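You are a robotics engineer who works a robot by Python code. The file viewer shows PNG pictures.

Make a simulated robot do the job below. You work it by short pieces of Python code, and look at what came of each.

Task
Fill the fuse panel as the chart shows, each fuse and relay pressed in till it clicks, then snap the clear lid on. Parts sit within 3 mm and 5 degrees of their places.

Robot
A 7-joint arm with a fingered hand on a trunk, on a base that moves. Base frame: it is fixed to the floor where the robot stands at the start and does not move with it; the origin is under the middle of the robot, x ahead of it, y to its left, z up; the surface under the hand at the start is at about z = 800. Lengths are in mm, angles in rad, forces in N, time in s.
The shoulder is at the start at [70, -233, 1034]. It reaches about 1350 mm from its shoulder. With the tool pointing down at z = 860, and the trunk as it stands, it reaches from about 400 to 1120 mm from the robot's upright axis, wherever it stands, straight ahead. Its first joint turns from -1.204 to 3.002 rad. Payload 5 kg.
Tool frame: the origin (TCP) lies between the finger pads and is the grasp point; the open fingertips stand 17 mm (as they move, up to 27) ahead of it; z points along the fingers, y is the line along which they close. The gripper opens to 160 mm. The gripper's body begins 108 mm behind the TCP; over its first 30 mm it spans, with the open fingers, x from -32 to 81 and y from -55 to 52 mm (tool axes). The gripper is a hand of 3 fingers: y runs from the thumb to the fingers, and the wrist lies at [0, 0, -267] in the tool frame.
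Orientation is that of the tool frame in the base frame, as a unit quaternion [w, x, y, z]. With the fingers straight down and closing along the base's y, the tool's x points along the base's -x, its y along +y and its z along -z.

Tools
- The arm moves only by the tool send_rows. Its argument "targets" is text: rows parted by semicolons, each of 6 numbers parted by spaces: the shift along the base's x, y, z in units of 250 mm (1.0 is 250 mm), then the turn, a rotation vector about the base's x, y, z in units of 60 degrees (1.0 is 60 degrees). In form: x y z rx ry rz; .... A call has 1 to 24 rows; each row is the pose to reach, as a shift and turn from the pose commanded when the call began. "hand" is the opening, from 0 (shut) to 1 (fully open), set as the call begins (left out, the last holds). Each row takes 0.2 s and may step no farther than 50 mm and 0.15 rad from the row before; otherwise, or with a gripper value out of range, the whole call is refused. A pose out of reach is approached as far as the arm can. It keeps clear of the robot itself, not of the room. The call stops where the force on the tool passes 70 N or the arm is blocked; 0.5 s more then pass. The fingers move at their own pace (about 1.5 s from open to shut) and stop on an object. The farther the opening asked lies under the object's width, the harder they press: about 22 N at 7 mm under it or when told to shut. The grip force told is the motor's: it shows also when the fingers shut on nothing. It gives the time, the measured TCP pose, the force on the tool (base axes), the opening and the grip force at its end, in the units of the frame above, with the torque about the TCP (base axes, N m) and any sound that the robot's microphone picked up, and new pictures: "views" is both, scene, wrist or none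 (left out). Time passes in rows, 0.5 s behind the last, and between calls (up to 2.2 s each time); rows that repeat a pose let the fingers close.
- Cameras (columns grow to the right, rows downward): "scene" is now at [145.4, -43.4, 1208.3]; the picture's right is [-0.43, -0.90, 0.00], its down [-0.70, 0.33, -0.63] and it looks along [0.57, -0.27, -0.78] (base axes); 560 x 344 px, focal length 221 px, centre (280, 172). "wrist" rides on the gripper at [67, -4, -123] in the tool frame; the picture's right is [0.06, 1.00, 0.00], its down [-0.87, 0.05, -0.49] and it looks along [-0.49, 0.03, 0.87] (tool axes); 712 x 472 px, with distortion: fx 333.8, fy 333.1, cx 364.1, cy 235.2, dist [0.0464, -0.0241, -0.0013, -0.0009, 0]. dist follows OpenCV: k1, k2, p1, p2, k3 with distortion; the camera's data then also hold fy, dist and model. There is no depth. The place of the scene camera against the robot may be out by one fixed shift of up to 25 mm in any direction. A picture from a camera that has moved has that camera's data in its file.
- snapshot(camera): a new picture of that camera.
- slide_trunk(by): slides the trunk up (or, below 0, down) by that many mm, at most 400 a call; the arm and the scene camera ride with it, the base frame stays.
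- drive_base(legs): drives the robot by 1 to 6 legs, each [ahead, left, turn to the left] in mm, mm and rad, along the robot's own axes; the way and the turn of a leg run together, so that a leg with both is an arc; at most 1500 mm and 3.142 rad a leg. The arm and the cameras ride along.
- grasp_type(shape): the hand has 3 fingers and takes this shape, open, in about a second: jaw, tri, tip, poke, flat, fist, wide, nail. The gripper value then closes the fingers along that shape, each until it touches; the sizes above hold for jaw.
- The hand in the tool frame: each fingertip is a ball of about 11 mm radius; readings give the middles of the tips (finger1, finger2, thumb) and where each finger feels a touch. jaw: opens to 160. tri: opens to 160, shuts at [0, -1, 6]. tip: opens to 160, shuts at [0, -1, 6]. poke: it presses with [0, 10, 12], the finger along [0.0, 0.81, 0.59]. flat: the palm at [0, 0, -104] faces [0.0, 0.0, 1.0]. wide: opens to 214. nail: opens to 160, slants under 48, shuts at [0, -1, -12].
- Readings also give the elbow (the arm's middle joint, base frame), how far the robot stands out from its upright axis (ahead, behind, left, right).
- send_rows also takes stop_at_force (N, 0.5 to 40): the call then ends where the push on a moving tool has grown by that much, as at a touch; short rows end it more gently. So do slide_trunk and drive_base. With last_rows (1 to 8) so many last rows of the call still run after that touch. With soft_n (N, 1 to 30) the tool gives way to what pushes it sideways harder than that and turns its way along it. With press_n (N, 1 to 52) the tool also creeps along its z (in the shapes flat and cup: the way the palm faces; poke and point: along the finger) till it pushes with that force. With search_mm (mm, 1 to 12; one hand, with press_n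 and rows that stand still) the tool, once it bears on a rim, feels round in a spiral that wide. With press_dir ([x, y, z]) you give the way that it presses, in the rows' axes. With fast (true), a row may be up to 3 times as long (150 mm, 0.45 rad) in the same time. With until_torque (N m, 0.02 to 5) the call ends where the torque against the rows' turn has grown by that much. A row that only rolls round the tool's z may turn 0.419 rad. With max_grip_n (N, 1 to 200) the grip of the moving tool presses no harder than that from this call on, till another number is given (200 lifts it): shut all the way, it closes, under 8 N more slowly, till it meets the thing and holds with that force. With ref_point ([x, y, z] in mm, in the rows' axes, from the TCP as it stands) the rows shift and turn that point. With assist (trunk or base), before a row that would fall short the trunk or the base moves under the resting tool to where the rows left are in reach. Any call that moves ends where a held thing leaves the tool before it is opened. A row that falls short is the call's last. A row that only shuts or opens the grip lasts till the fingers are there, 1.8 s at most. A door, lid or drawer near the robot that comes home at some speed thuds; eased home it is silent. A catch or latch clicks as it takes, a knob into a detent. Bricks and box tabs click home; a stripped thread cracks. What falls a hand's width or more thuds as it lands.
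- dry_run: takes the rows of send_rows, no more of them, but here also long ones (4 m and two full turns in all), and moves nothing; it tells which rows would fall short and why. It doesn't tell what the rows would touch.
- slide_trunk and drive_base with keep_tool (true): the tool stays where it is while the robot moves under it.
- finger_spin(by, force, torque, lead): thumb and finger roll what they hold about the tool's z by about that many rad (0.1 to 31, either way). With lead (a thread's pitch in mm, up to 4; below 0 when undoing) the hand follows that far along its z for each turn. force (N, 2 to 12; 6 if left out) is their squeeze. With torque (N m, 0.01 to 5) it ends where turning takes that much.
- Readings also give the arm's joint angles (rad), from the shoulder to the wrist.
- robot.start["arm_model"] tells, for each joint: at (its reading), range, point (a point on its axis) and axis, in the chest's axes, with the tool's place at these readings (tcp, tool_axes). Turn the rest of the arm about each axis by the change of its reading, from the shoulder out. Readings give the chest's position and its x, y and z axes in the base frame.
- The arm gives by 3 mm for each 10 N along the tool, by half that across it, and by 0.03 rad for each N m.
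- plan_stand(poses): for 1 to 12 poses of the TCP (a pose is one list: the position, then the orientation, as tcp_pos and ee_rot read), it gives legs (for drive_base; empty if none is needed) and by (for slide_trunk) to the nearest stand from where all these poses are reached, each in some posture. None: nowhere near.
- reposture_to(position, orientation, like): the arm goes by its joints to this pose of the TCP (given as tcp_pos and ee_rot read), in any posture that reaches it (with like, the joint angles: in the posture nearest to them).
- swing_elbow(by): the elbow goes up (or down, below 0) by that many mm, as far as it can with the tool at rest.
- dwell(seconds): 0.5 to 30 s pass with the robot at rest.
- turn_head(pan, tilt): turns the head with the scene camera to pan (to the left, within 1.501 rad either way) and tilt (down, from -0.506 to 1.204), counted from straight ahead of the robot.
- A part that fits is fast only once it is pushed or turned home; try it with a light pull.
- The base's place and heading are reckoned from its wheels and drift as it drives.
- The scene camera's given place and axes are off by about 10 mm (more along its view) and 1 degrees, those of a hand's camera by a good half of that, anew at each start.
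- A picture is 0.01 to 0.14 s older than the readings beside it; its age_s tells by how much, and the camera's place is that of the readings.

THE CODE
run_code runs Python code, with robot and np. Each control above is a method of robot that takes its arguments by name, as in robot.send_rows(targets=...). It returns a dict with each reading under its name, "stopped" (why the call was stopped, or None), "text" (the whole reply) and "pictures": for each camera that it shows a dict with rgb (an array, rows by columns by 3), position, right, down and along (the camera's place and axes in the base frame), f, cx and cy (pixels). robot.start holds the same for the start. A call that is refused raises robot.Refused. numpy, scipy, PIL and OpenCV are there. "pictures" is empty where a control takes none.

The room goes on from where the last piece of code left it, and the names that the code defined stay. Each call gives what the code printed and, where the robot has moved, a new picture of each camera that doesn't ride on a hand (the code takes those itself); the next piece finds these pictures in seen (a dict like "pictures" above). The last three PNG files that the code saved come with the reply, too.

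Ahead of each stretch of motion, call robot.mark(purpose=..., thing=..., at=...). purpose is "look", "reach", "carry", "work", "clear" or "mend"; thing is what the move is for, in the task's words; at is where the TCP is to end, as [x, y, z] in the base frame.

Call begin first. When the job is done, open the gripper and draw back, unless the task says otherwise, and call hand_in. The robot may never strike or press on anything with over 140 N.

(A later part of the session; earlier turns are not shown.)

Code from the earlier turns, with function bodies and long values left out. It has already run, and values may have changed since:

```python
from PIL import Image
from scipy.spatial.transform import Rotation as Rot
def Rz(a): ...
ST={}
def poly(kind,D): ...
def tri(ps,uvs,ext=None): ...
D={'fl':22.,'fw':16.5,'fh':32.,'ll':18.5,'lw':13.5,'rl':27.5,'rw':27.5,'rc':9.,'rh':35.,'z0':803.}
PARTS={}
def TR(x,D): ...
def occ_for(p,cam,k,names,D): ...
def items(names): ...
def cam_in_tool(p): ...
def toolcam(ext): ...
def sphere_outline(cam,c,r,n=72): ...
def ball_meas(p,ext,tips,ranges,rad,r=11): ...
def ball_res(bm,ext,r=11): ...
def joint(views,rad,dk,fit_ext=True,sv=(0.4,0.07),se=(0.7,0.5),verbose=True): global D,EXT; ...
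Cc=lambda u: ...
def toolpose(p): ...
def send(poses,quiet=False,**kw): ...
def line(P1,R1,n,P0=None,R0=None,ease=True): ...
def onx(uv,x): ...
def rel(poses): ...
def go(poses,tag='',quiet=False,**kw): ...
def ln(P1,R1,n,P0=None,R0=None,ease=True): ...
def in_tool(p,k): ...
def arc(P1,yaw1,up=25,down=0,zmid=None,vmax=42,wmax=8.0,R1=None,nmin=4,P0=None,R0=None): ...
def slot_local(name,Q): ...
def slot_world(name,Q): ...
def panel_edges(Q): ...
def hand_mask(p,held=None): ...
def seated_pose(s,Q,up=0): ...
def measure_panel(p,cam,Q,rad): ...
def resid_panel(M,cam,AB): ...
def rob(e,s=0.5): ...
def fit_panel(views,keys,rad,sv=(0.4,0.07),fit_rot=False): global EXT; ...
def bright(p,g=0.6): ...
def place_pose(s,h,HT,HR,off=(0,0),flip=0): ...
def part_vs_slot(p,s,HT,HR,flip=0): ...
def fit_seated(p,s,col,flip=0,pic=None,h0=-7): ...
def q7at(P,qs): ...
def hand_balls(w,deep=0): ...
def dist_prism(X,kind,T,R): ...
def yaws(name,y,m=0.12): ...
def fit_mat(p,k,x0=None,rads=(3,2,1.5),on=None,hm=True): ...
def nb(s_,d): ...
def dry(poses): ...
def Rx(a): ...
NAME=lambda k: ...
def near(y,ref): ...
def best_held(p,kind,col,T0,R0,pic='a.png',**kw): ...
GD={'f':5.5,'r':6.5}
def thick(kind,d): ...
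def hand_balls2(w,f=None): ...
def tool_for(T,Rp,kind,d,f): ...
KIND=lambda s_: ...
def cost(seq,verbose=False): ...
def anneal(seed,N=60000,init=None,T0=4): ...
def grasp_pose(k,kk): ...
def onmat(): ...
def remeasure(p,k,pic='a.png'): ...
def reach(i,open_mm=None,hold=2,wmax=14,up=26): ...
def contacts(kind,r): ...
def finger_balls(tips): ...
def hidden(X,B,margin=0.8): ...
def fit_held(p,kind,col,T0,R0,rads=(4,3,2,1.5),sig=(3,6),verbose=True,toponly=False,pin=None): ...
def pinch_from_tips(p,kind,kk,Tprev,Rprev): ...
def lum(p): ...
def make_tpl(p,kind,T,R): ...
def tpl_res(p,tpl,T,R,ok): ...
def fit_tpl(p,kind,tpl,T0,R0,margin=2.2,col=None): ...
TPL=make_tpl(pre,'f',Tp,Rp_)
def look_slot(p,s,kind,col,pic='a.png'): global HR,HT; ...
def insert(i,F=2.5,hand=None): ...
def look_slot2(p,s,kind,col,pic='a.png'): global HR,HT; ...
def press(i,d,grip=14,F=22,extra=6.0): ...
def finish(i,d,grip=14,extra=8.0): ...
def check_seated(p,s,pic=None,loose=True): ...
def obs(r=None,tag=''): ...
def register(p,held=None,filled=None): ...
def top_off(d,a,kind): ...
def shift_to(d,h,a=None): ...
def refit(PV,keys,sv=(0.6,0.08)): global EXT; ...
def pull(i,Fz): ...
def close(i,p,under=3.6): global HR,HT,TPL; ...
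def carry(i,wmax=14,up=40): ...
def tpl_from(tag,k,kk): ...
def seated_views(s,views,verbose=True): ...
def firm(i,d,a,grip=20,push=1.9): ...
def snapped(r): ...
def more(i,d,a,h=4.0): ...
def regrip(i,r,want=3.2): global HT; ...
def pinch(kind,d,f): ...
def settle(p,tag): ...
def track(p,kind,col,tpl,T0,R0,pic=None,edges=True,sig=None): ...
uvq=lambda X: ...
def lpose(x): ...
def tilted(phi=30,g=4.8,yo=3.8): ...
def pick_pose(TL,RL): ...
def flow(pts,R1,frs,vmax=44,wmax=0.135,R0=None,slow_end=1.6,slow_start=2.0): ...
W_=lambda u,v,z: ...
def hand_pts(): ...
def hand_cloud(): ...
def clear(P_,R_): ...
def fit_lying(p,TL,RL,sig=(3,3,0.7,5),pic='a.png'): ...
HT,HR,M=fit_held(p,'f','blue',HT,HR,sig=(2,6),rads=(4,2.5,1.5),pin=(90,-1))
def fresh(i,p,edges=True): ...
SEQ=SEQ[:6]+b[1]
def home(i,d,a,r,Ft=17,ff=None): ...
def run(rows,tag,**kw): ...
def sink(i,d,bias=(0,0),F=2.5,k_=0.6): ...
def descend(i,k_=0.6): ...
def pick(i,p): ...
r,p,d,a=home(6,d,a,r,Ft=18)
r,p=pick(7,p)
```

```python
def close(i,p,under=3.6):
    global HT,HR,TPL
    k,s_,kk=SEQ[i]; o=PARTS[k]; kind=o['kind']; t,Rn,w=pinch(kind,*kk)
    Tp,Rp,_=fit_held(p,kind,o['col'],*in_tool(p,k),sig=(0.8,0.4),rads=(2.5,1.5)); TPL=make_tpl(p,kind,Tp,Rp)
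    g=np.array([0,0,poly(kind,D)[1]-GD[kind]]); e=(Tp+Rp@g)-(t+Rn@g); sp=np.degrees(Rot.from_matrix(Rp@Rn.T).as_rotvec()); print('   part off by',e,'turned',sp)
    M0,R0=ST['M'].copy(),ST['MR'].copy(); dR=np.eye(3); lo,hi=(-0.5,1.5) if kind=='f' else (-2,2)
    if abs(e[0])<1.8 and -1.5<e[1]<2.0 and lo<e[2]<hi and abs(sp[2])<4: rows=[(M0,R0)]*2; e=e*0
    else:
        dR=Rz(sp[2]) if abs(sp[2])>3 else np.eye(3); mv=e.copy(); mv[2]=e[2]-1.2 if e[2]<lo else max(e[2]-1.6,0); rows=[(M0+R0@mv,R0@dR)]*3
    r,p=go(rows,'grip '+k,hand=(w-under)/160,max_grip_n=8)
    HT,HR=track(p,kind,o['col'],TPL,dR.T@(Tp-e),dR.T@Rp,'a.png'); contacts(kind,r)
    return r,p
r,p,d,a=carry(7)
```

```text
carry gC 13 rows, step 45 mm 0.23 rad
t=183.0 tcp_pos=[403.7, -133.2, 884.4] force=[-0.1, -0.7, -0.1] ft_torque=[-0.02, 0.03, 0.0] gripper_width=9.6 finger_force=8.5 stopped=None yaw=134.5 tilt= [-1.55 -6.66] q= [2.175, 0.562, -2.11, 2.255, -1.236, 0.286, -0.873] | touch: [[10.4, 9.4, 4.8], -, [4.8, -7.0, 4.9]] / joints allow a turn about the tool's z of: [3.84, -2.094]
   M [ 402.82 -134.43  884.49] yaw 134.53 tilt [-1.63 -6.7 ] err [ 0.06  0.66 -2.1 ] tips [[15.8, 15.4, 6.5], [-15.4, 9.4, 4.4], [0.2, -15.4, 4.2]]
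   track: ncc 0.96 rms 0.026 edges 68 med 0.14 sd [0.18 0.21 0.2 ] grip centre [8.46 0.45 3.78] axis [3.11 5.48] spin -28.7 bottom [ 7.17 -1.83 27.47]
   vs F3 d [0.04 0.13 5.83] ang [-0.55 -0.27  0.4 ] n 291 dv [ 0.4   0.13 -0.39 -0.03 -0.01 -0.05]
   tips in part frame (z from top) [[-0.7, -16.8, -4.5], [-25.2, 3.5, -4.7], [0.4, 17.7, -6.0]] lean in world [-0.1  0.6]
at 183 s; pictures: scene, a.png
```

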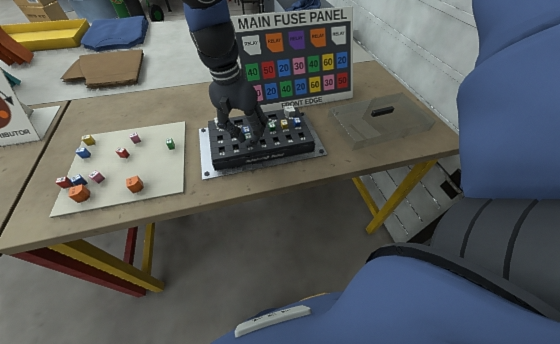

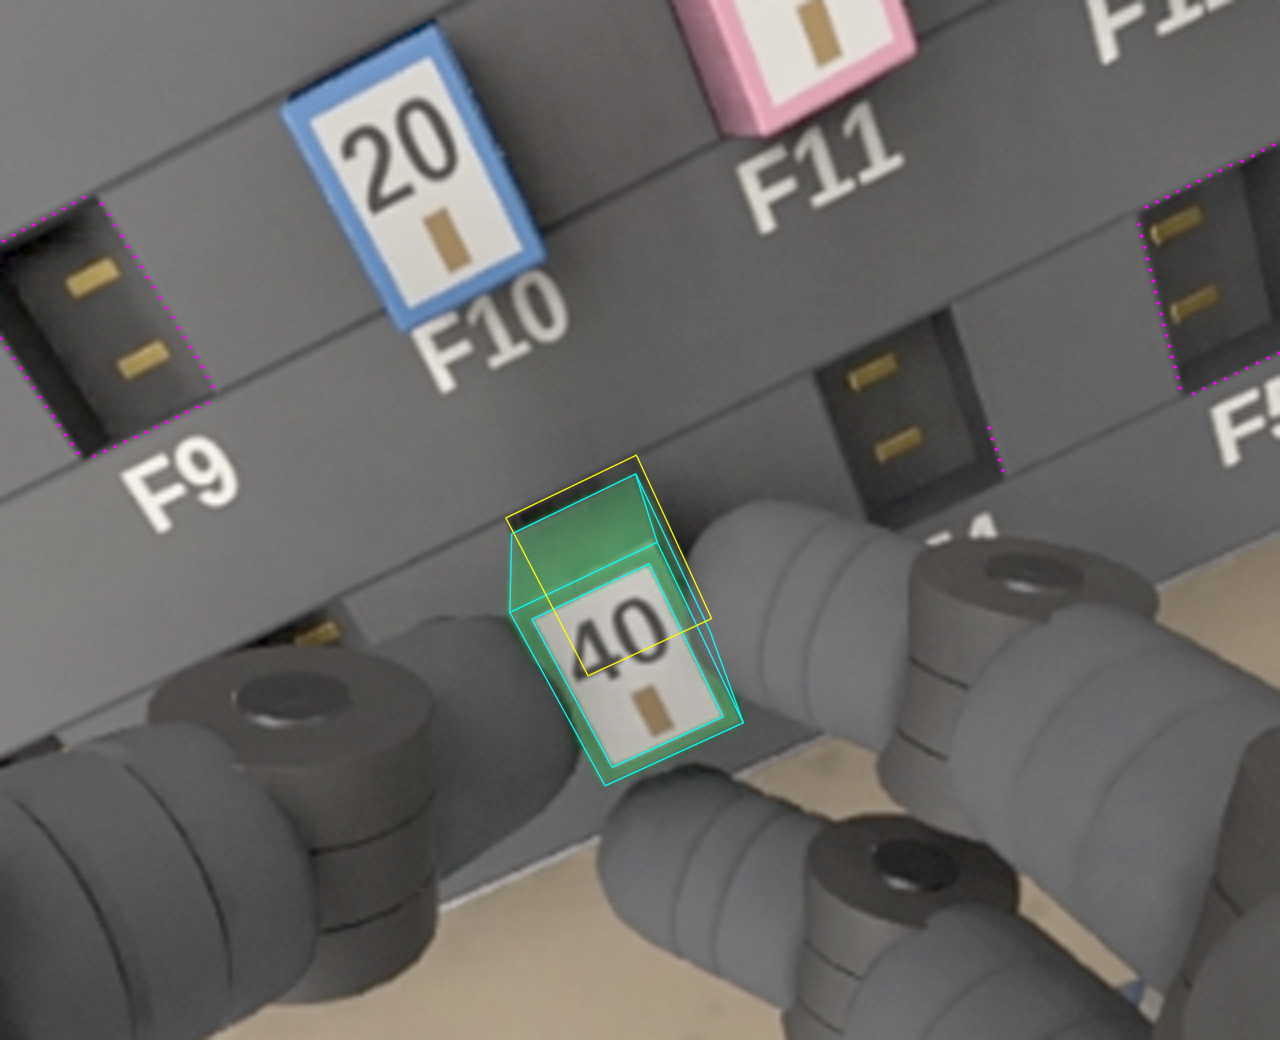

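```python
r,p,d,a=sink(7,d,k_=0.3)
if d[2]<-1.4 and np.abs(d[:2]).max()<1.0: r,p,d,a=firm(7,d,a)
```

```text
allowing for [ 0.02  0.2  -0.  ]
t=184.5 tcp_pos=[404.6, -134.5, 876.4] force=[0.3, 1.3, -0.7] ft_torque=[0.01, 0.0, 0.0] gripper_width=9.2 finger_force=7.8 stopped=stopped in row 4: the force on the tool changed by as much as was asked; the commanded pose now lies on the row's line, as far along as the tool got yaw=134.7 tilt= [-1.54 -6.67] q= [2.159, 0.562, -2.114, 2.255, -1.232, 0.269, -0.873] | touch: [[10.9, 8.1, 5.2], -, [4.0, -7.2, 4.4]] / joints allow a turn about the tool's z of: [3.84, -2.094] / stopped in row 4: the force on the tool changed by as much as was asked; the commanded pose now lies on the row's line, as far along as the tool got
   M [ 403.93 -134.62  876.06] yaw 134.55 tilt [-1.57 -6.55] err [ 1.4  -0.02  2.42] tips [[14.8, 15.6, 6.0], [-15.4, 9.4, 4.4], [-1.0, -16.3, 4.1]]
   track: ncc 0.93 rms 0.027 edges 0 med 0.00 sd [0.27 0.48 0.48] grip centre [ 8.5  -0.18  3.91] axis [3.4  4.05] spin -28.8 bottom [ 7.09 -1.87 27.65]
   vs F3 d [ 0.08 -0.29 -3.35] ang [-1.59  0.71  0.43] n 290 dv [ 1.16  0.39  0.46 -0.04  0.08 -0.03]
   tips in part frame (z from top) [[-2.1, -17.0, -4.2], [-25.5, 3.0, -4.8], [-0.6, 18.6, -5.5]] lean in world [1.14 1.31]
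   top off [0.42 0.47]
t=185.6 tcp_pos=[404.4, -133.3, 874.8] force=[-0.2, -0.1, 4.5] ft_torque=[0.0, -0.01, -0.03] gripper_width=7.2 finger_force=19.8 stopped=None yaw=134.5 tilt= [-1.55 -6.66] q= [2.155, 0.562, -2.115, 2.253, -1.232, 0.265, -0.873] | touch: [[11.7, 9.5, 5.0], -, [4.1, -6.6, 4.5]] / joints allow a turn about the tool's z of: [3.84, -2.094]
   M [ 403.72 -135.07  874.75] yaw 134.67 tilt [-1.63 -6.69] err [ 0.51 -0.6   3.72] tips [[14.8, 15.8, 6.4], [-15.2, 0.0, 0.8], [0.6, -14.7, 3.8]]
   track: ncc 0.95 rms 0.029 edges 0 med 0.00 sd [0.32 0.55 0.55] grip centre [8.47 1.21 3.33] axis [4.43 5.55] spin -29.6 bottom [ 6.63 -1.1  26.98]
   vs F3 d [ 0.07 -0.4  -4.44] ang [0.17 0.89 1.14] n 290 dv [ 0.35 -0.17  0.64 -0.05 -0.05  0.05]
   tips in part frame (z from top) [[-1.6, -16.1, -4.7], [-20.0, 12.9, -3.0], [1.0, 17.5, -6.2]] lean in world [ 0.8  -0.41]
   top off [ 0.5  -0.48]
at 186 s; pictures: scene, a.png
```

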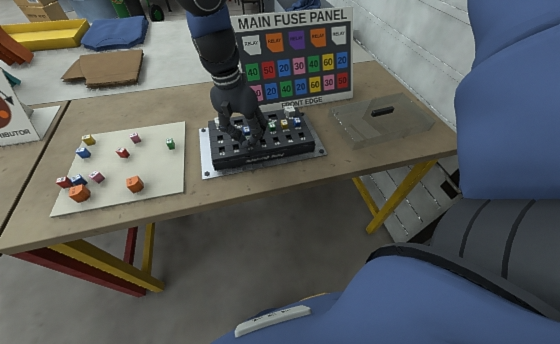

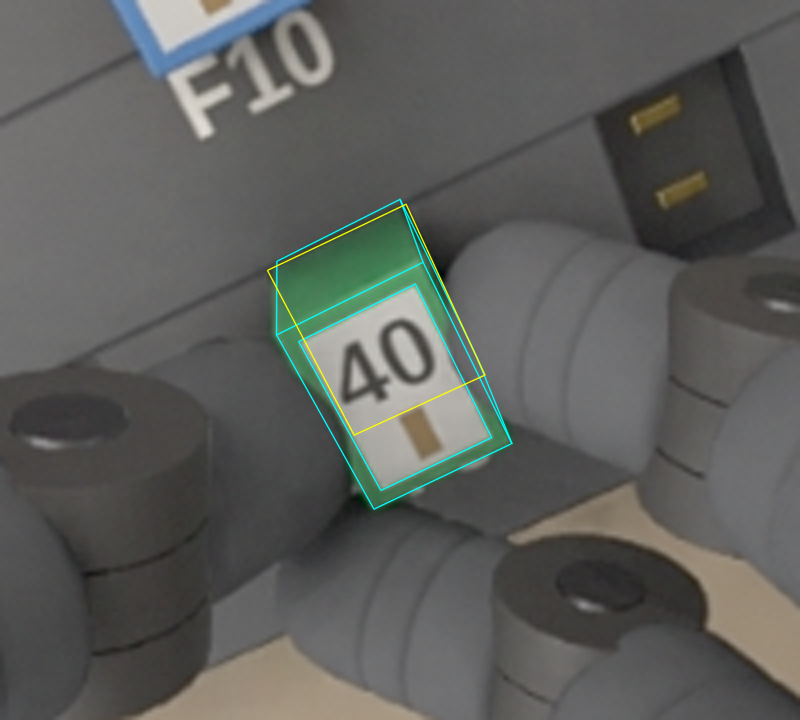

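```python
r,p,d,a=home(7,d,a,r)
if snapped(r): pull(7,r['force'][2])
```

```text
t=186.7 tcp_pos=[405.6, -132.0, 867.7] force=[1.5, 0.5, 18.1] ft_torque=[0.06, -0.1, -0.05] gripper_width=8.0 finger_force=19.5 stopped=None yaw=134.5 tilt= [-1.2 -6.7] q= [2.143, 0.559, -2.115, 2.253, -1.229, 0.248, -0.867] | touch: [[11.5, 10.5, 4.9], -, [-0.9, -8.6, 9.1]] / joints allow a turn about the tool's z of: [3.84, -2.094]
   M [ 404.96 -132.82  868.26] yaw 134.56 tilt [-1.22 -6.68] err [1.53 1.51 5.69] tips [[15.0, 17.2, 5.3], [-15.0, 0.9, 0.4], [-0.2, -11.4, 2.5]]
   track: ncc 0.93 rms 0.032 edges 0 med 0.00 sd [0.36 0.61 0.6 ] grip centre [8.46 2.94 2.4 ] axis [4.31 5.9 ] spin -29.6 bottom [ 6.67  0.49 26.04]
   vs F3 d [-0.22 -0.16 -8.95] ang [0.52 0.23 1.18] n 294 dv [ 1.31 -0.01 -0.13 -0.04  0.01  0.01]
   tips in part frame (z from top) [[-1.3, -15.9, -4.5], [-19.4, 13.5, -3.6], [-0.4, 16.6, -5.8]] lean in world [ 0.08 -0.56]
   top off [-0.11 -0.4 ]
at 187 s; pictures: scene, a.png
```

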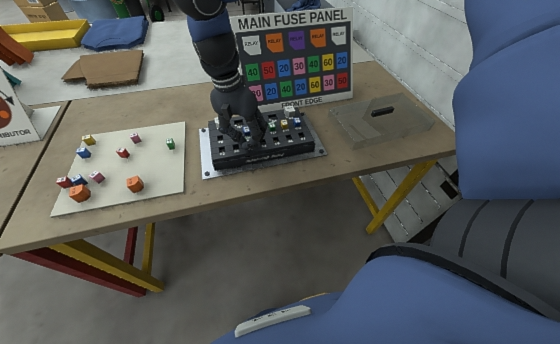

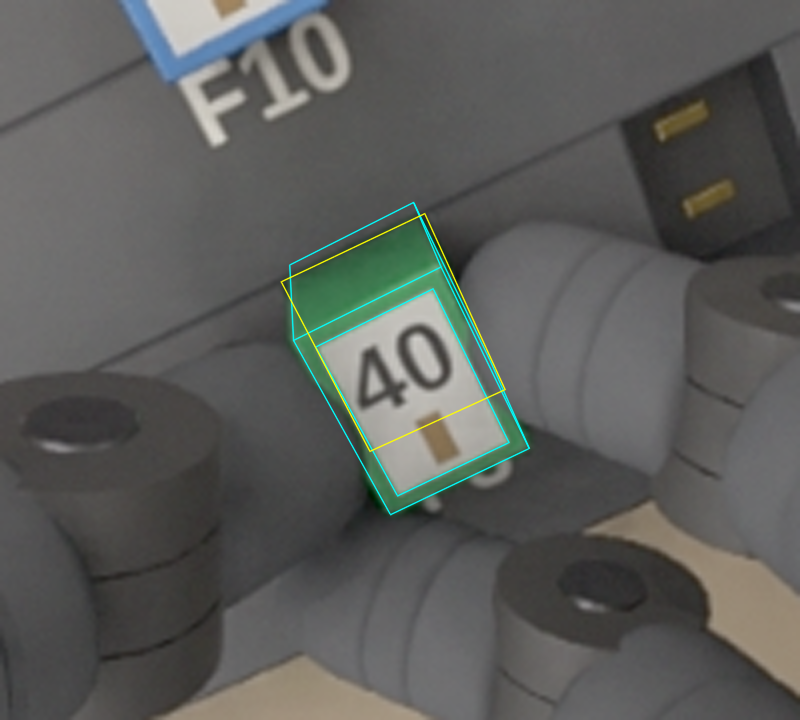

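```python
r,p,d,a=more(7,d,a,h=3.5)
if snapped(r): pull(7,r['force'][2])
```

```text
t=187.2 tcp_pos=[406.5, -132.0, 866.7] force=[2.4, 2.0, 27.0] ft_torque=[0.11, -0.13, -0.04] gripper_width=8.8 finger_force=20.2 stopped=None yaw=134.5 tilt= [-0.95 -6.42] q= [2.142, 0.56, -2.115, 2.251, -1.229, 0.244, -0.869] | touch: [[12.2, 12.5, 4.8], -, [-3.0, -7.5, 10.1]] / joints allow a turn about the tool's z of: [3.84, -2.094]
   M [ 405.14 -132.42  867.47] yaw 134.55 tilt [-1.1  -6.45] err [0.95 1.15 2.43] tips [[15.2, 17.5, 5.4], [-15.0, 0.9, 0.4], [0.1, -10.4, 1.3]]
   track: ncc 0.96 rms 0.031 edges 0 med 0.00 sd [0.37 0.61 0.6 ] grip centre [8.51 3.88 1.71] axis [4.06 5.74] spin -29.5 bottom [ 6.82  1.49 25.36]
   vs F3 d [-0.06 -0.19 -8.85] ang [0.4  0.04 1.11] n 276 dv [ 0.64 -0.04 -0.4   0.    0.09  0.06]
   tips in part frame (z from top) [[-0.8, -15.5, -5.4], [-19.0, 14.2, -4.3], [-0.3, 16.5, -5.2]] lean in world [-0.08 -0.39]
at 187 s; pictures: scene, a.png
```

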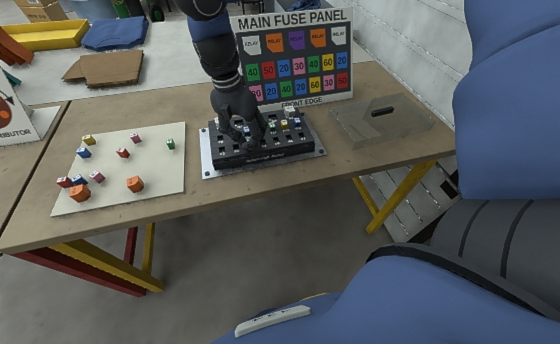

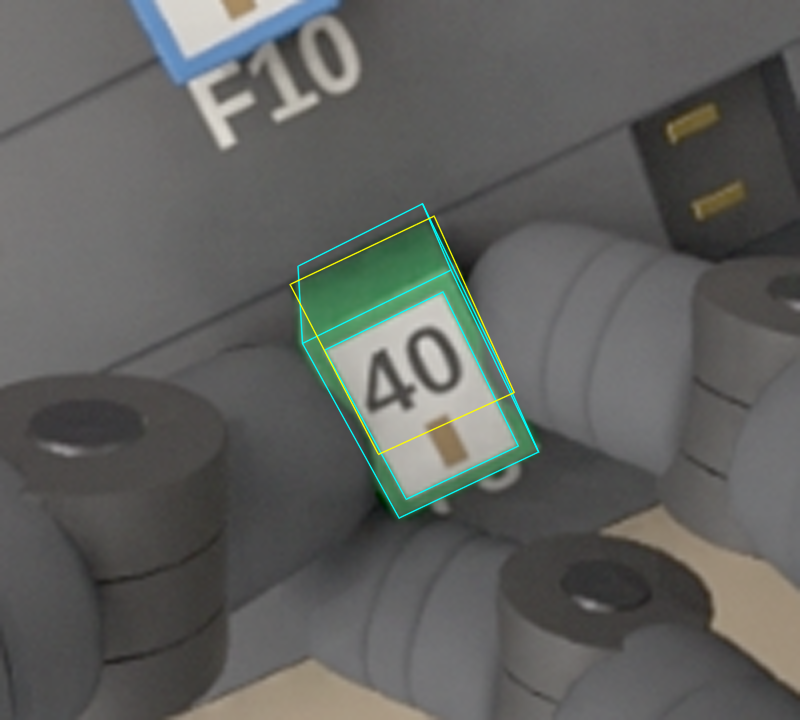

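```python
r,p,d,a=regrip(7,r,want=2.8)
```

```text
t=188.6 tcp_pos=[403.2, -132.0, 871.7] force=[-0.6, 0.2, -0.3] ft_torque=[-0.01, 0.01, 0.0] gripper_width=15.4 finger_force=0.0 stopped=None yaw=134.6 tilt= [-1.65 -6.62] q= [2.147, 0.562, -2.11, 2.255, -1.236, 0.26, -0.869] | joints allow a turn about the tool's z of: [3.84, -2.094]
   M [ 402.31 -133.15  871.73] yaw 134.66 tilt [-1.64 -6.63] err [-1.37  1.09 -9.91] tips [[14.7, 19.5, 6.5], [-14.3, 5.0, 2.6], [0.4, -15.9, 3.0]]
   track: ncc 0.97 rms 0.030 edges 0 med 0.00 sd [0.25 0.55 0.49] grip centre [8.93 0.8  5.51] axis [4.82 6.61] spin -29.1 bottom [ 6.92 -1.95 29.11]
   vs F3 d [-0.55 -0.01 -9.35] ang [1.3  0.74 0.74] n 293 dv [ 1.28 -1.01 -0.04 -0.01 -0.01  0.04]
   tips in part frame (z from top) [[-4.0, -19.1, -1.9], [-22.4, 7.9, -2.2], [0.6, 18.9, -3.8]] lean in world [ 0.33 -1.45]
   dz 1.6498882496897869
t=190.3 tcp_pos=[405.5, -132.5, 872.5] force=[-1.5, -0.7, 0.5] ft_torque=[-0.02, 0.02, 0.04] gripper_width=6.0 finger_force=15.8 stopped=None yaw=134.5 tilt= [-1.6  -6.77] q= [2.147, 0.559, -2.108, 2.251, -1.237, 0.264, -0.869] | touch: [[11.5, 10.5, 5.8], -, [4.5, -4.8, 4.6]] / joints allow a turn about the tool's z of: [3.84, -2.094]
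   M [ 405.02 -133.13  872.34] yaw 134.55 tilt [-1.67 -6.79] err [ 0.93 -0.44 -0.75] tips [[15.1, 16.3, 6.7], [-14.4, 2.9, 4.1], [0.0, -14.0, 4.0]]
   track: ncc 0.94 rms 0.030 edges 0 med 0.00 sd [0.39 0.65 0.66] grip centre [8.57 1.47 5.95] axis [4.   5.42] spin -29.3 bottom [ 6.91 -0.79 29.63]
   vs F3 d [-0.04  0.12 -8.87] ang [-0.27  0.61  0.85] n 292 dv [ 1.49  0.32  0.43 -0.07  0.   -0.03]
   tips in part frame (z from top) [[-1.5, -16.1, -2.5], [-20.8, 10.1, -3.2], [0.1, 17.8, -3.7]] lean in world [0.66 0.08]
   top off [0.26 0.25]
at 190 s; pictures: scene, a.png
```

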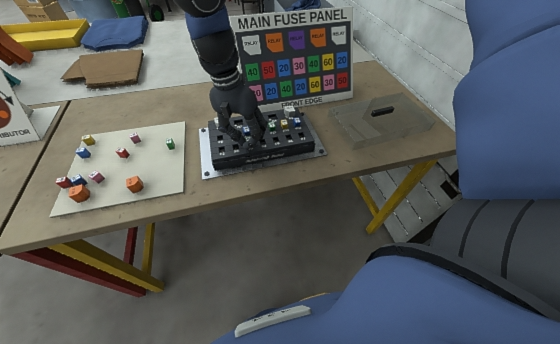

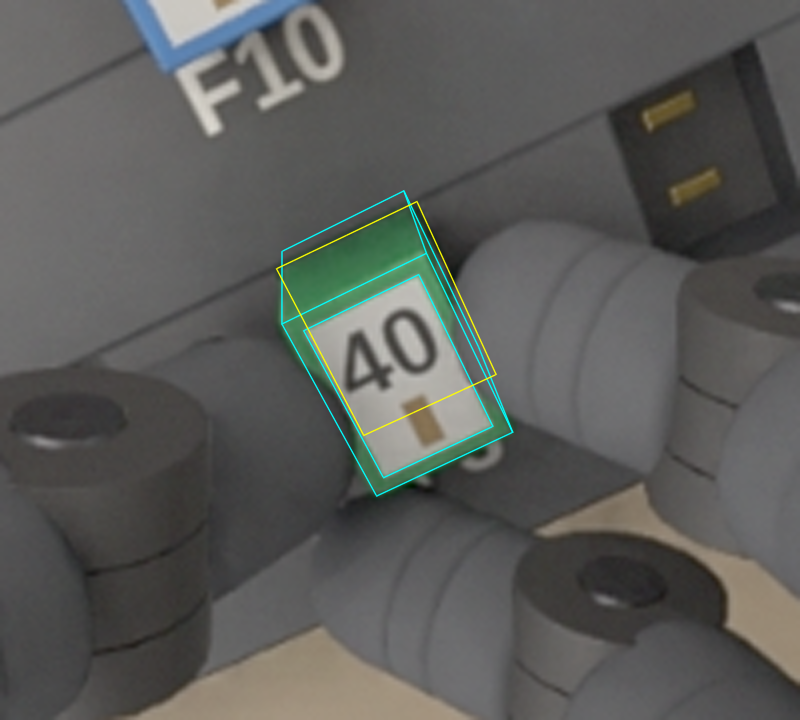

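```python
r,p,d,a=home(7,d,a,r,ff=1.2)
if snapped(r): pull(7,r['force'][2])
```

```text
t=191.3 tcp_pos=[406.5, -131.6, 869.2] force=[-2.2, -0.3, 13.7] ft_torque=[-0.04, 0.01, -0.04] gripper_width=7.1 finger_force=19.7 stopped=None yaw=134.5 tilt= [-1.43 -6.97] q= [2.138, 0.557, -2.11, 2.248, -1.237, 0.251, -0.869] | touch: [[11.8, 12.0, 5.3], -, [-1.4, -5.7, 6.3]] / joints allow a turn about the tool's z of: [3.84, -2.094] / heard: snap
   M [ 406.   -132.17  868.94] yaw 134.60 tilt [-1.35 -6.62] err [2.08 1.28 5.81] tips [[14.8, 18.2, 5.2], [-15.5, 0.0, 2.2], [-0.1, -11.1, 3.2]]
   track: ncc 0.94 rms 0.028 edges 0 med 0.00 sd [0.39 0.66 0.63] grip centre [8.56 3.33 4.04] axis [4.57 4.91] spin -29.9 bottom [ 6.66  1.29 27.71]
   vs F3 d [ -0.17  -0.31 -10.5 ] ang [-0.32  1.12  1.4 ] n 296 dv [ 1.34 -0.06  0.56 -0.03  0.08  0.11]
   tips in part frame (z from top) [[-2.0, -16.0, -3.0], [-19.2, 14.9, -4.0], [-0.3, 16.8, -4.7]] lean in world [ 1.16 -0.01]
   top off [ 0.36 -0.16]
t=192.0 tcp_pos=[406.9, -132.2, 870.2] force=[-1.2, -1.6, -6.9] ft_torque=[0.03, 0.02, 0.0] gripper_width=5.7 finger_force=19.6 stopped=None yaw=134.5 tilt= [-1.66 -6.62] q= [2.152, 0.557, -2.112, 2.251, -1.232, 0.265, -0.869] | touch: [[11.0, 11.0, 6.1], -, [3.3, -4.7, 3.7]] / joints allow a turn about the tool's z of: [3.84, -2.094]
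   M [ 404.87 -132.05  871.34] yaw 134.61 tilt [-1.69 -6.64] err [ 0.11  1.14 -8.06] tips [[14.4, 17.7, 6.0], [-15.5, 0.0, 2.2], [0.7, -12.1, 3.8]]
   track: ncc 0.92 rms 0.030 edges 0 med 0.00 sd [0.4  0.71 0.66] grip centre [8.63 2.24 5.72] axis [3.42 3.39] spin -29.2 bottom [ 7.21  0.83 29.47]
   vs F3 d [-0.06 -0.48 -9.72] ang [-2.23  1.11  0.77] n 294 dv [ 1.21 -0.47  0.16 -0.03 -0.01  0.01]
SEATED F3 lean [-2.23  1.11  0.77] top off [0.48 0.59]
at 192 s; pictures: scene, a.png
```

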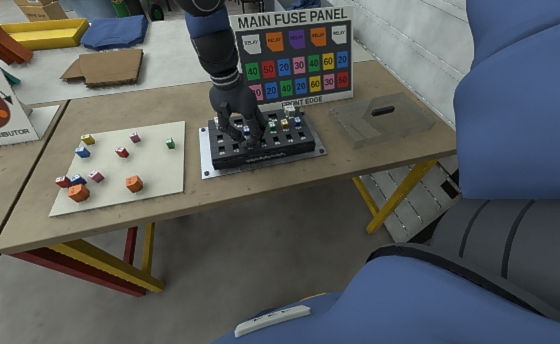

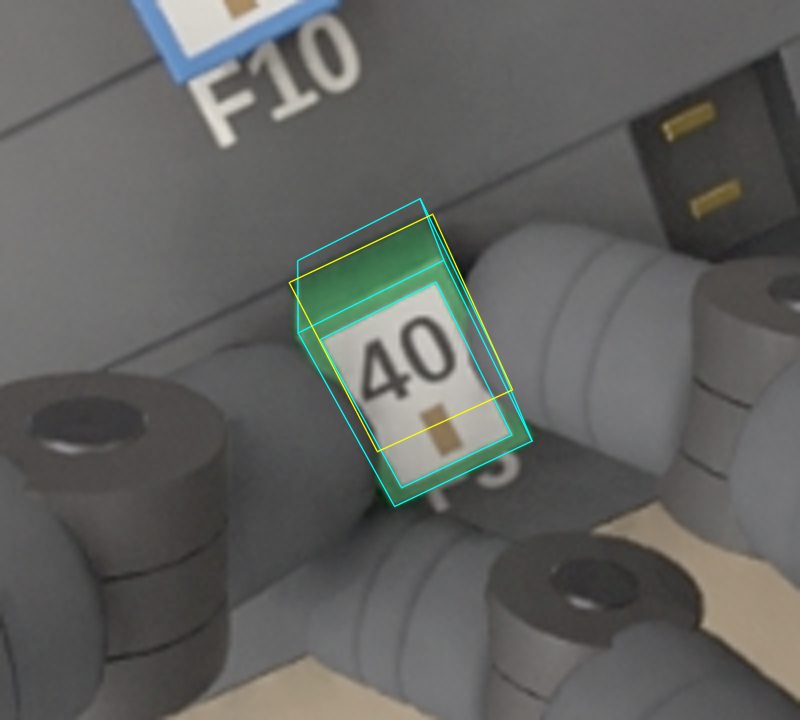

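```python
r,p=reach(8,hold=3,wmax=15)
```

```text
reach bB 17 rows, step 45 mm 0.17 rad
t=197.0 tcp_pos=[555.3, 306.9, 875.3] force=[-0.4, 0.2, -0.4] ft_torque=[0.01, -0.02, -0.01] gripper_width=29.5 finger_force=0.1 stopped=None yaw=-143.2 tilt= [ 0.4  -1.56] q= [2.089, -0.194, -2.046, 1.531, -1.04, 0.52, -2.152] | joints allow a turn about the tool's z of: [5.236, -1.047]
   M [555.38 306.35 875.95] yaw -143.13 tilt [ 0.45 -1.54] err [-1.01  1.91  2.36] tips [[15.0, 25.3, 5.8], [-14.8, 23.2, 6.6], [-0.4, -26.7, 5.6]]
   part bB was [550.57 299.61 105.99] now [551.77 301.14 106.01] n 146 med 0.12
at 197 s; pictures: scene, a.png
```

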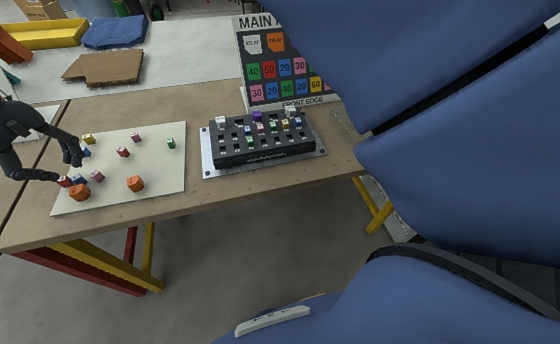

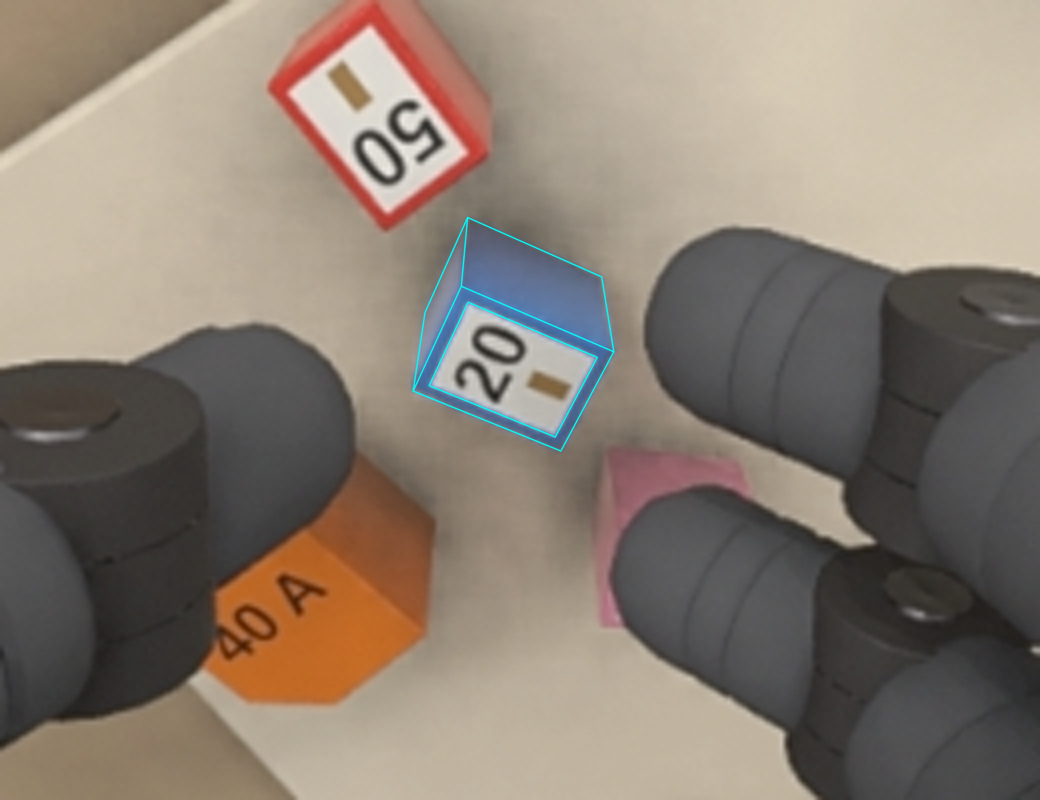

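```python
r,p=descend(8); Image.fromarray(p['rgb'][100:380,180:560]).resize((1140,840),Image.BICUBIC).save('b.png')
if not any(r['touch']): r,p=close(8,p)
```

```text
allowing for [-0.61  1.15  0.  ]
t=198.2 tcp_pos=[559.4, 308.1, 843.7] force=[0.3, -0.3, -0.8] ft_torque=[-0.01, -0.05, -0.01] gripper_width=29.5 finger_force=0.0 stopped=None yaw=-143.3 tilt= [ 0.4  -1.56] q= [2.056, -0.209, -2.079, 1.525, -1.007, 0.49, -2.142] | joints allow a turn about the tool's z of: [5.236, -1.047]
   M [557.85 307.05 843.57] yaw -143.20 tilt [ 0.44 -1.57] err [ 0.85 -0.04  2.06] tips [[15.0, 25.3, 5.8], [-14.8, 23.2, 6.6], [-0.4, -26.7, 5.6]]
   part bB was [551.77 301.14 106.01] now [550.6  301.06 106.12] n 173 med 0.18
Traceback (most recent call last):
  File "code137", line 2, in <module>
    if not any(r['touch']): r,p=close(8,p)
               ~^^^^^^^^^
KeyError: 'touch'
at 198 s; pictures: scene, a.png, b.png
```

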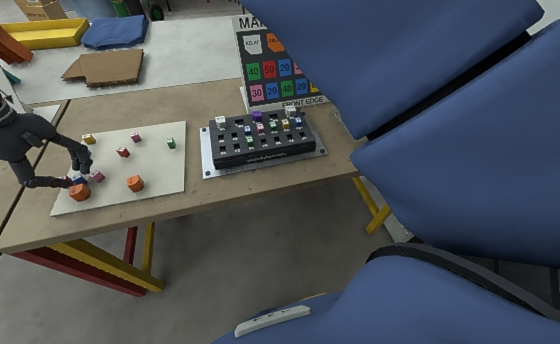

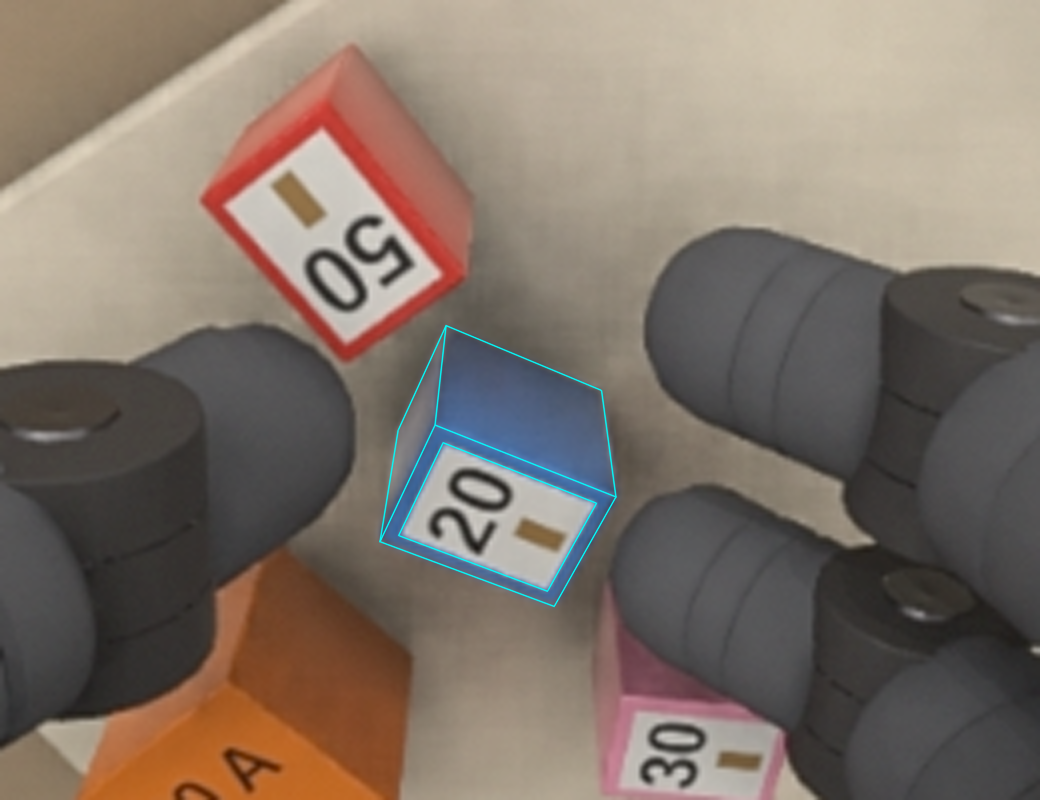

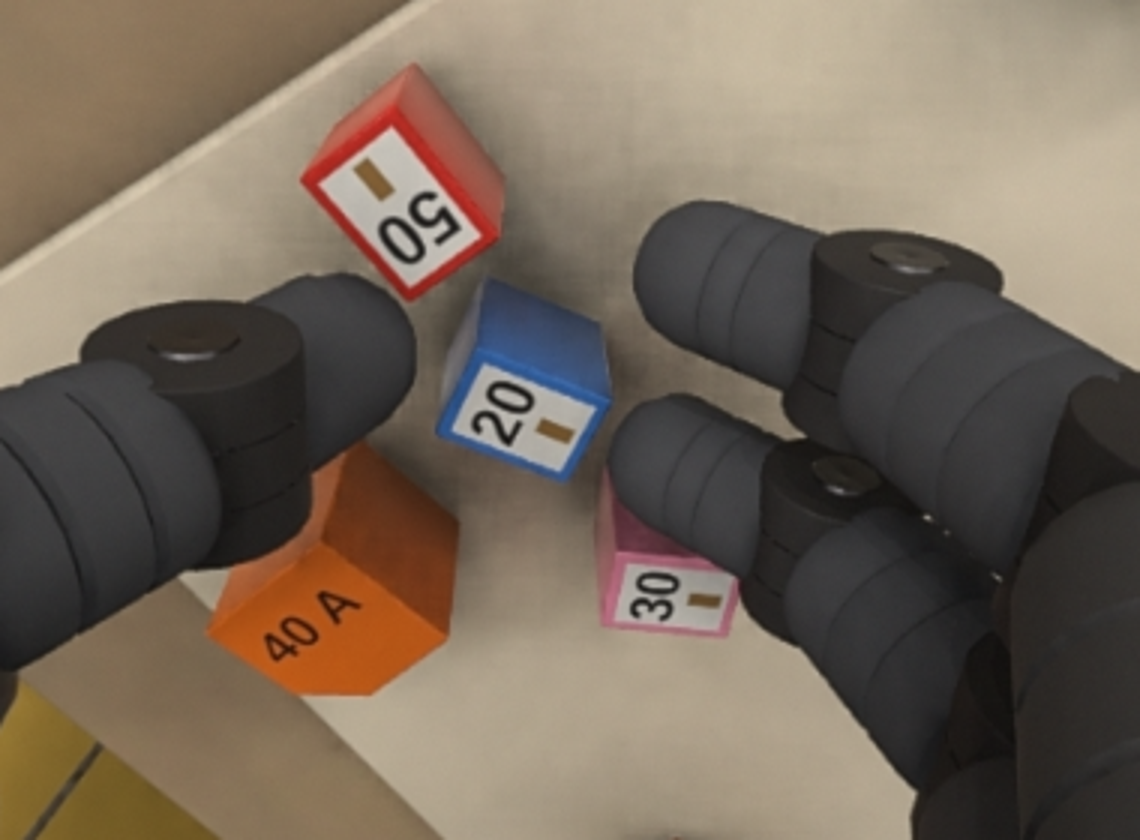

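```python
r,p=close(8,p)
```

```text
held: sd [0.24 0.05 0.41 0.24 0.26 0.29] n 172 med 0.08 grip centre [-9.49  0.26  8.71] axis [-0.59  1.69] spin -69.3
   part off by [-1.99  0.06  3.31] turned [-0.09 -0.08 -0.16]
t=199.3 tcp_pos=[558.6, 306.8, 841.8] force=[0.2, -0.5, -0.2] ft_torque=[0.0, 0.04, 0.01] gripper_width=19.1 finger_force=8.0 stopped=None yaw=-143.3 tilt= [ 0.4  -1.56] q= [2.054, -0.208, -2.079, 1.527, -1.005, 0.487, -2.142] | mean force: [-0.05, 0.02, -0.09] / touch: [-, [-11.8, 11.1, 4.6], [-4.2, -9.9, 3.6]] / joints allow a turn about the tool's z of: [5.236, -1.047]
   M [557.75 306.21 841.97] yaw -143.23 tilt [ 0.41 -1.52] err [1.45 0.44 0.08] tips [[15.4, 15.7, 4.5], [-15.5, 18.9, 6.0], [-0.1, -19.0, 3.7]]
   track: ncc 0.94 rms 0.034 edges 54 med 0.11 sd [0.23 0.27 0.21] grip centre [-8.07 -0.47  5.29] axis [-1.38  3.09] spin -66.3 bottom [-7.49 -1.76 29.09]
   tips in part frame (z from top) [[-5.3, -28.0, -2.5], [-20.7, -1.0, -3.1], [20.2, 0.2, -3.2]] lean in world [ 0.33 -1.78]
at 199 s; pictures: scene, a.png
```

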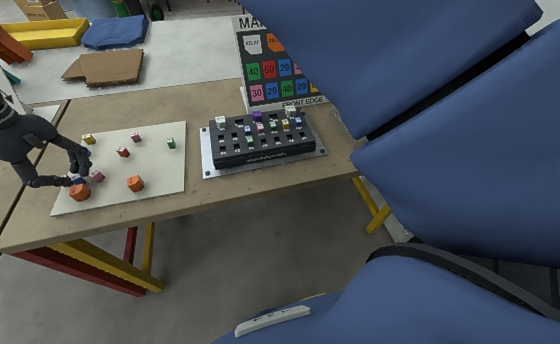

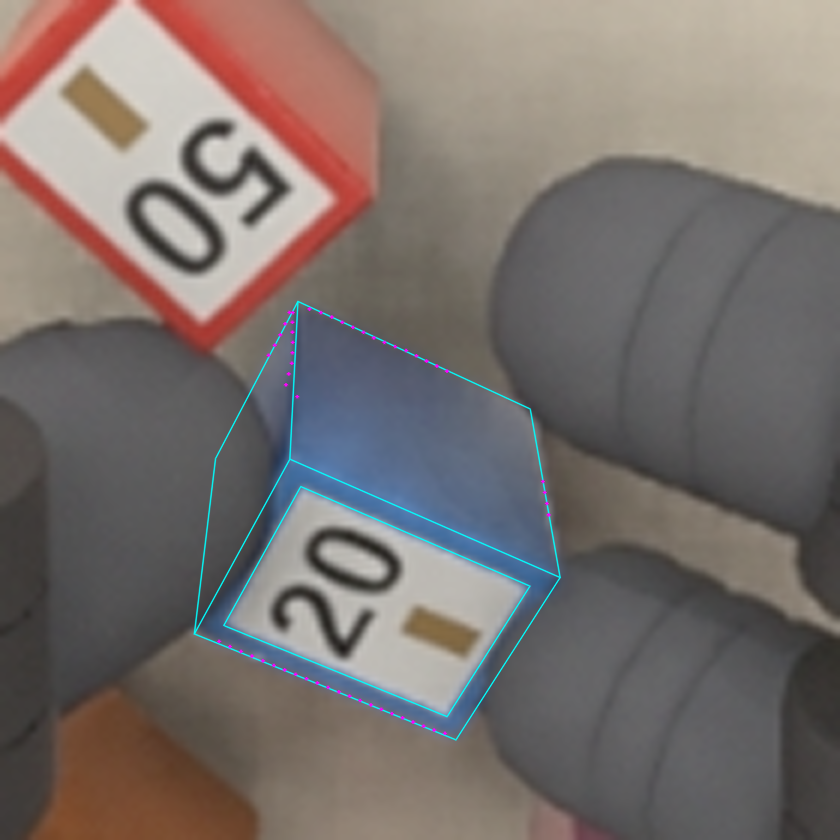

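```python
r,p,d,a=carry(8)
```

```text
carry bB 17 rows, step 46 mm 0.23 rad
t=203.2 tcp_pos=[397.6, -188.5, 887.2] force=[-0.6, 0.4, 0.1] ft_torque=[0.01, 0.01, 0.0] gripper_width=16.1 finger_force=7.3 stopped=None yaw=96.7 tilt= [-3.55  1.01] q= [2.169, 0.771, -2.11, 2.246, -1.234, 0.325, -0.391] | touch: [-, [-11.5, 10.7, 6.3], [-3.8, -10.4, 5.3]] / joints allow a turn about the tool's z of: [3.316, -2.618]
   M [ 397.06 -189.21  888.03] yaw 96.80 tilt [-3.67  1.14] err [-0.05 -1.14 -0.55] tips [[14.9, 13.6, 4.3], [-15.5, 18.9, 6.0], [-0.1, -19.0, 3.7]]
   track: ncc 0.94 rms 0.025 edges 46 med 0.23 sd [0.28 0.31 0.24] grip centre [-7.83 -0.33  5.63] axis [-1.63  3.67] spin -65.8 bottom [-7.16 -1.86 29.41]
   vs F4 d [-0.47 -2.42  6.42] ang [-0.02 -0.19 -0.28] n 242 dv [ 1.06 -0.54 -0.06  0.03  0.02 -0.01]
   tips in part frame (z from top) [[-3.3, -26.4, -2.0], [-20.7, -0.9, -2.5], [20.3, 0.6, -3.1]] lean in world [-0.18  0.08]
at 203 s; pictures: scene, a.png
```

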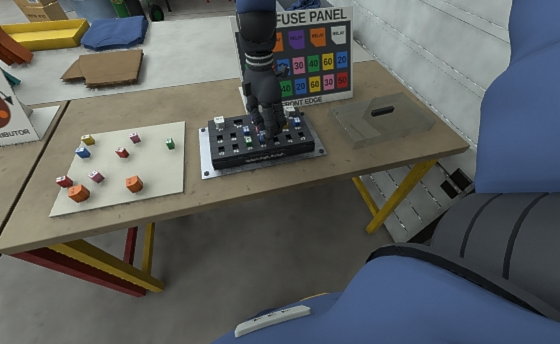

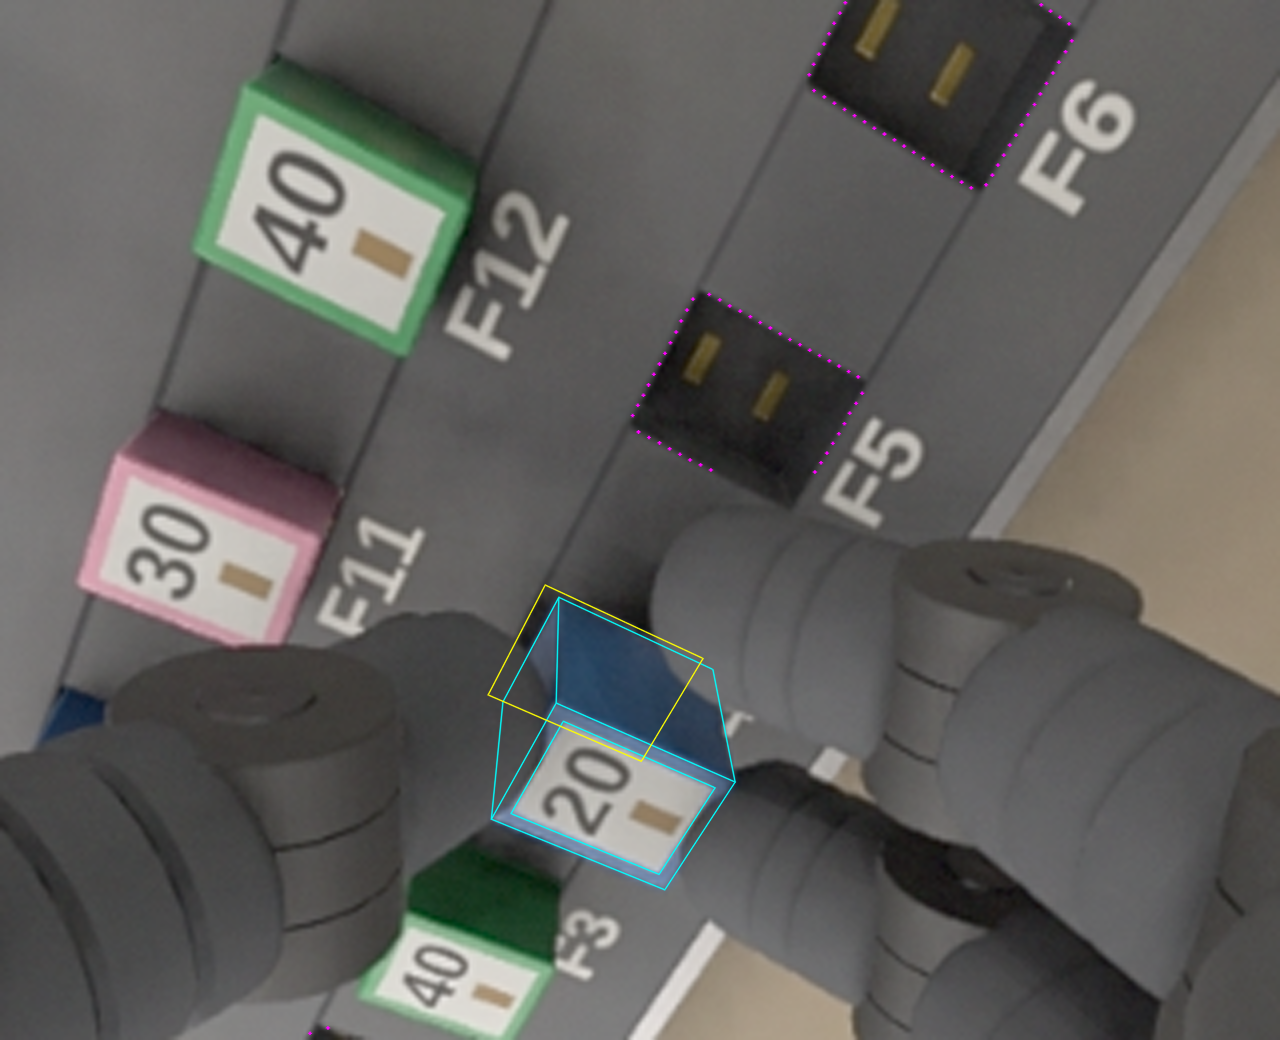

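```python
def enter(i,d,**kw):
    r,p,d,a=sink(i,d,**kw)
    if d[2]<-1.4 and np.abs(d[:2]).max()<1.1: r,p,d,a=firm(i,d,a)
    return r,p,d,a
r,p,d,a=enter(8,d)
```

```text
allowing for [-0.03 -0.68 -0.  ]
t=204.8 tcp_pos=[397.1, -187.2, 878.6] force=[-0.3, -0.1, -1.1] ft_torque=[-0.02, -0.03, 0.0] gripper_width=15.9 finger_force=8.2 stopped=stopped in row 4: the force on the tool changed by as much as was asked; the commanded pose now lies on the row's line, as far along as the tool got yaw=96.7 tilt= [-3.55  1.01] q= [2.166, 0.763, -2.124, 2.246, -1.22, 0.314, -0.387] | touch: [-, [-12.1, 10.3, 5.9], [-3.6, -9.8, 5.4]] / joints allow a turn about the tool's z of: [3.316, -2.618] / stopped in row 4: the force on the tool changed by as much as was asked; the commanded pose now lies on the row's line, as far along as the tool got
   M [ 396.93 -187.52  878.83] yaw 96.81 tilt [-3.54  1.18] err [-0.27  0.96  2.93] tips [[14.9, 13.6, 4.3], [-15.5, 18.9, 6.0], [-0.1, -19.0, 3.7]]
   track: ncc 0.92 rms 0.025 edges 0 med 0.00 sd [0.43 0.44 0.47] grip centre [-7.71 -0.5   5.55] axis [-1.29  2.71] spin -66.1 bottom [-7.17 -1.63 29.36]
   vs F4 d [-0.08 -0.39 -2.72] ang [-0.04  0.74  0.06] n 238 dv [-0.28 -0.6  -0.16  0.04  0.04 -0.01]
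   tips in part frame (z from top) [[-3.7, -26.4, -2.2], [-20.9, -0.7, -3.0], [20.1, 0.5, -2.8]] lean in world [ 0.72 -0.18]
   top off [ 0.28 -0.37]
t=205.9 tcp_pos=[400.9, -186.4, 875.4] force=[-2.6, 0.5, 7.7] ft_torque=[0.09, 0.1, 0.03] gripper_width=13.2 finger_force=20.1 stopped=None yaw=96.7 tilt= [-3.72  1.16] q= [2.157, 0.763, -2.124, 2.239, -1.216, 0.309, -0.393] | touch: [-, [-13.0, 11.9, 5.9], [-4.9, -8.1, 4.2]] / joints allow a turn about the tool's z of: [3.316, -2.618]
   M [ 399.62 -187.4   875.01] yaw 96.86 tilt [-3.72  1.26] err [0.85 0.44 1.98] tips [[15.3, 3.9, 0.9], [-15.8, 19.0, 6.5], [0.0, -15.6, 2.7]]
   track: ncc 0.82 rms 0.030 edges 0 med 0.00 sd [0.55 0.63 0.55] grip centre [-7.86  1.63  4.58] axis [-2.08  4.6 ] spin -65.1 bottom [-6.99 -0.29 28.33]
   vs F4 d [-0.17 -0.18 -5.44] ang [ 0.04 -1.11 -0.88] n 228 dv [ 0.97 -0.09  0.25  0.03  0.05 -0.  ]
   tips in part frame (z from top) [[8.0, -22.0, -0.6], [-19.2, -0.1, -3.8], [19.0, 0.1, -3.4]] lean in world [-1.07  0.3 ]
   top off [-0.7 -0.2]
at 206 s; pictures: scene, a.png
```

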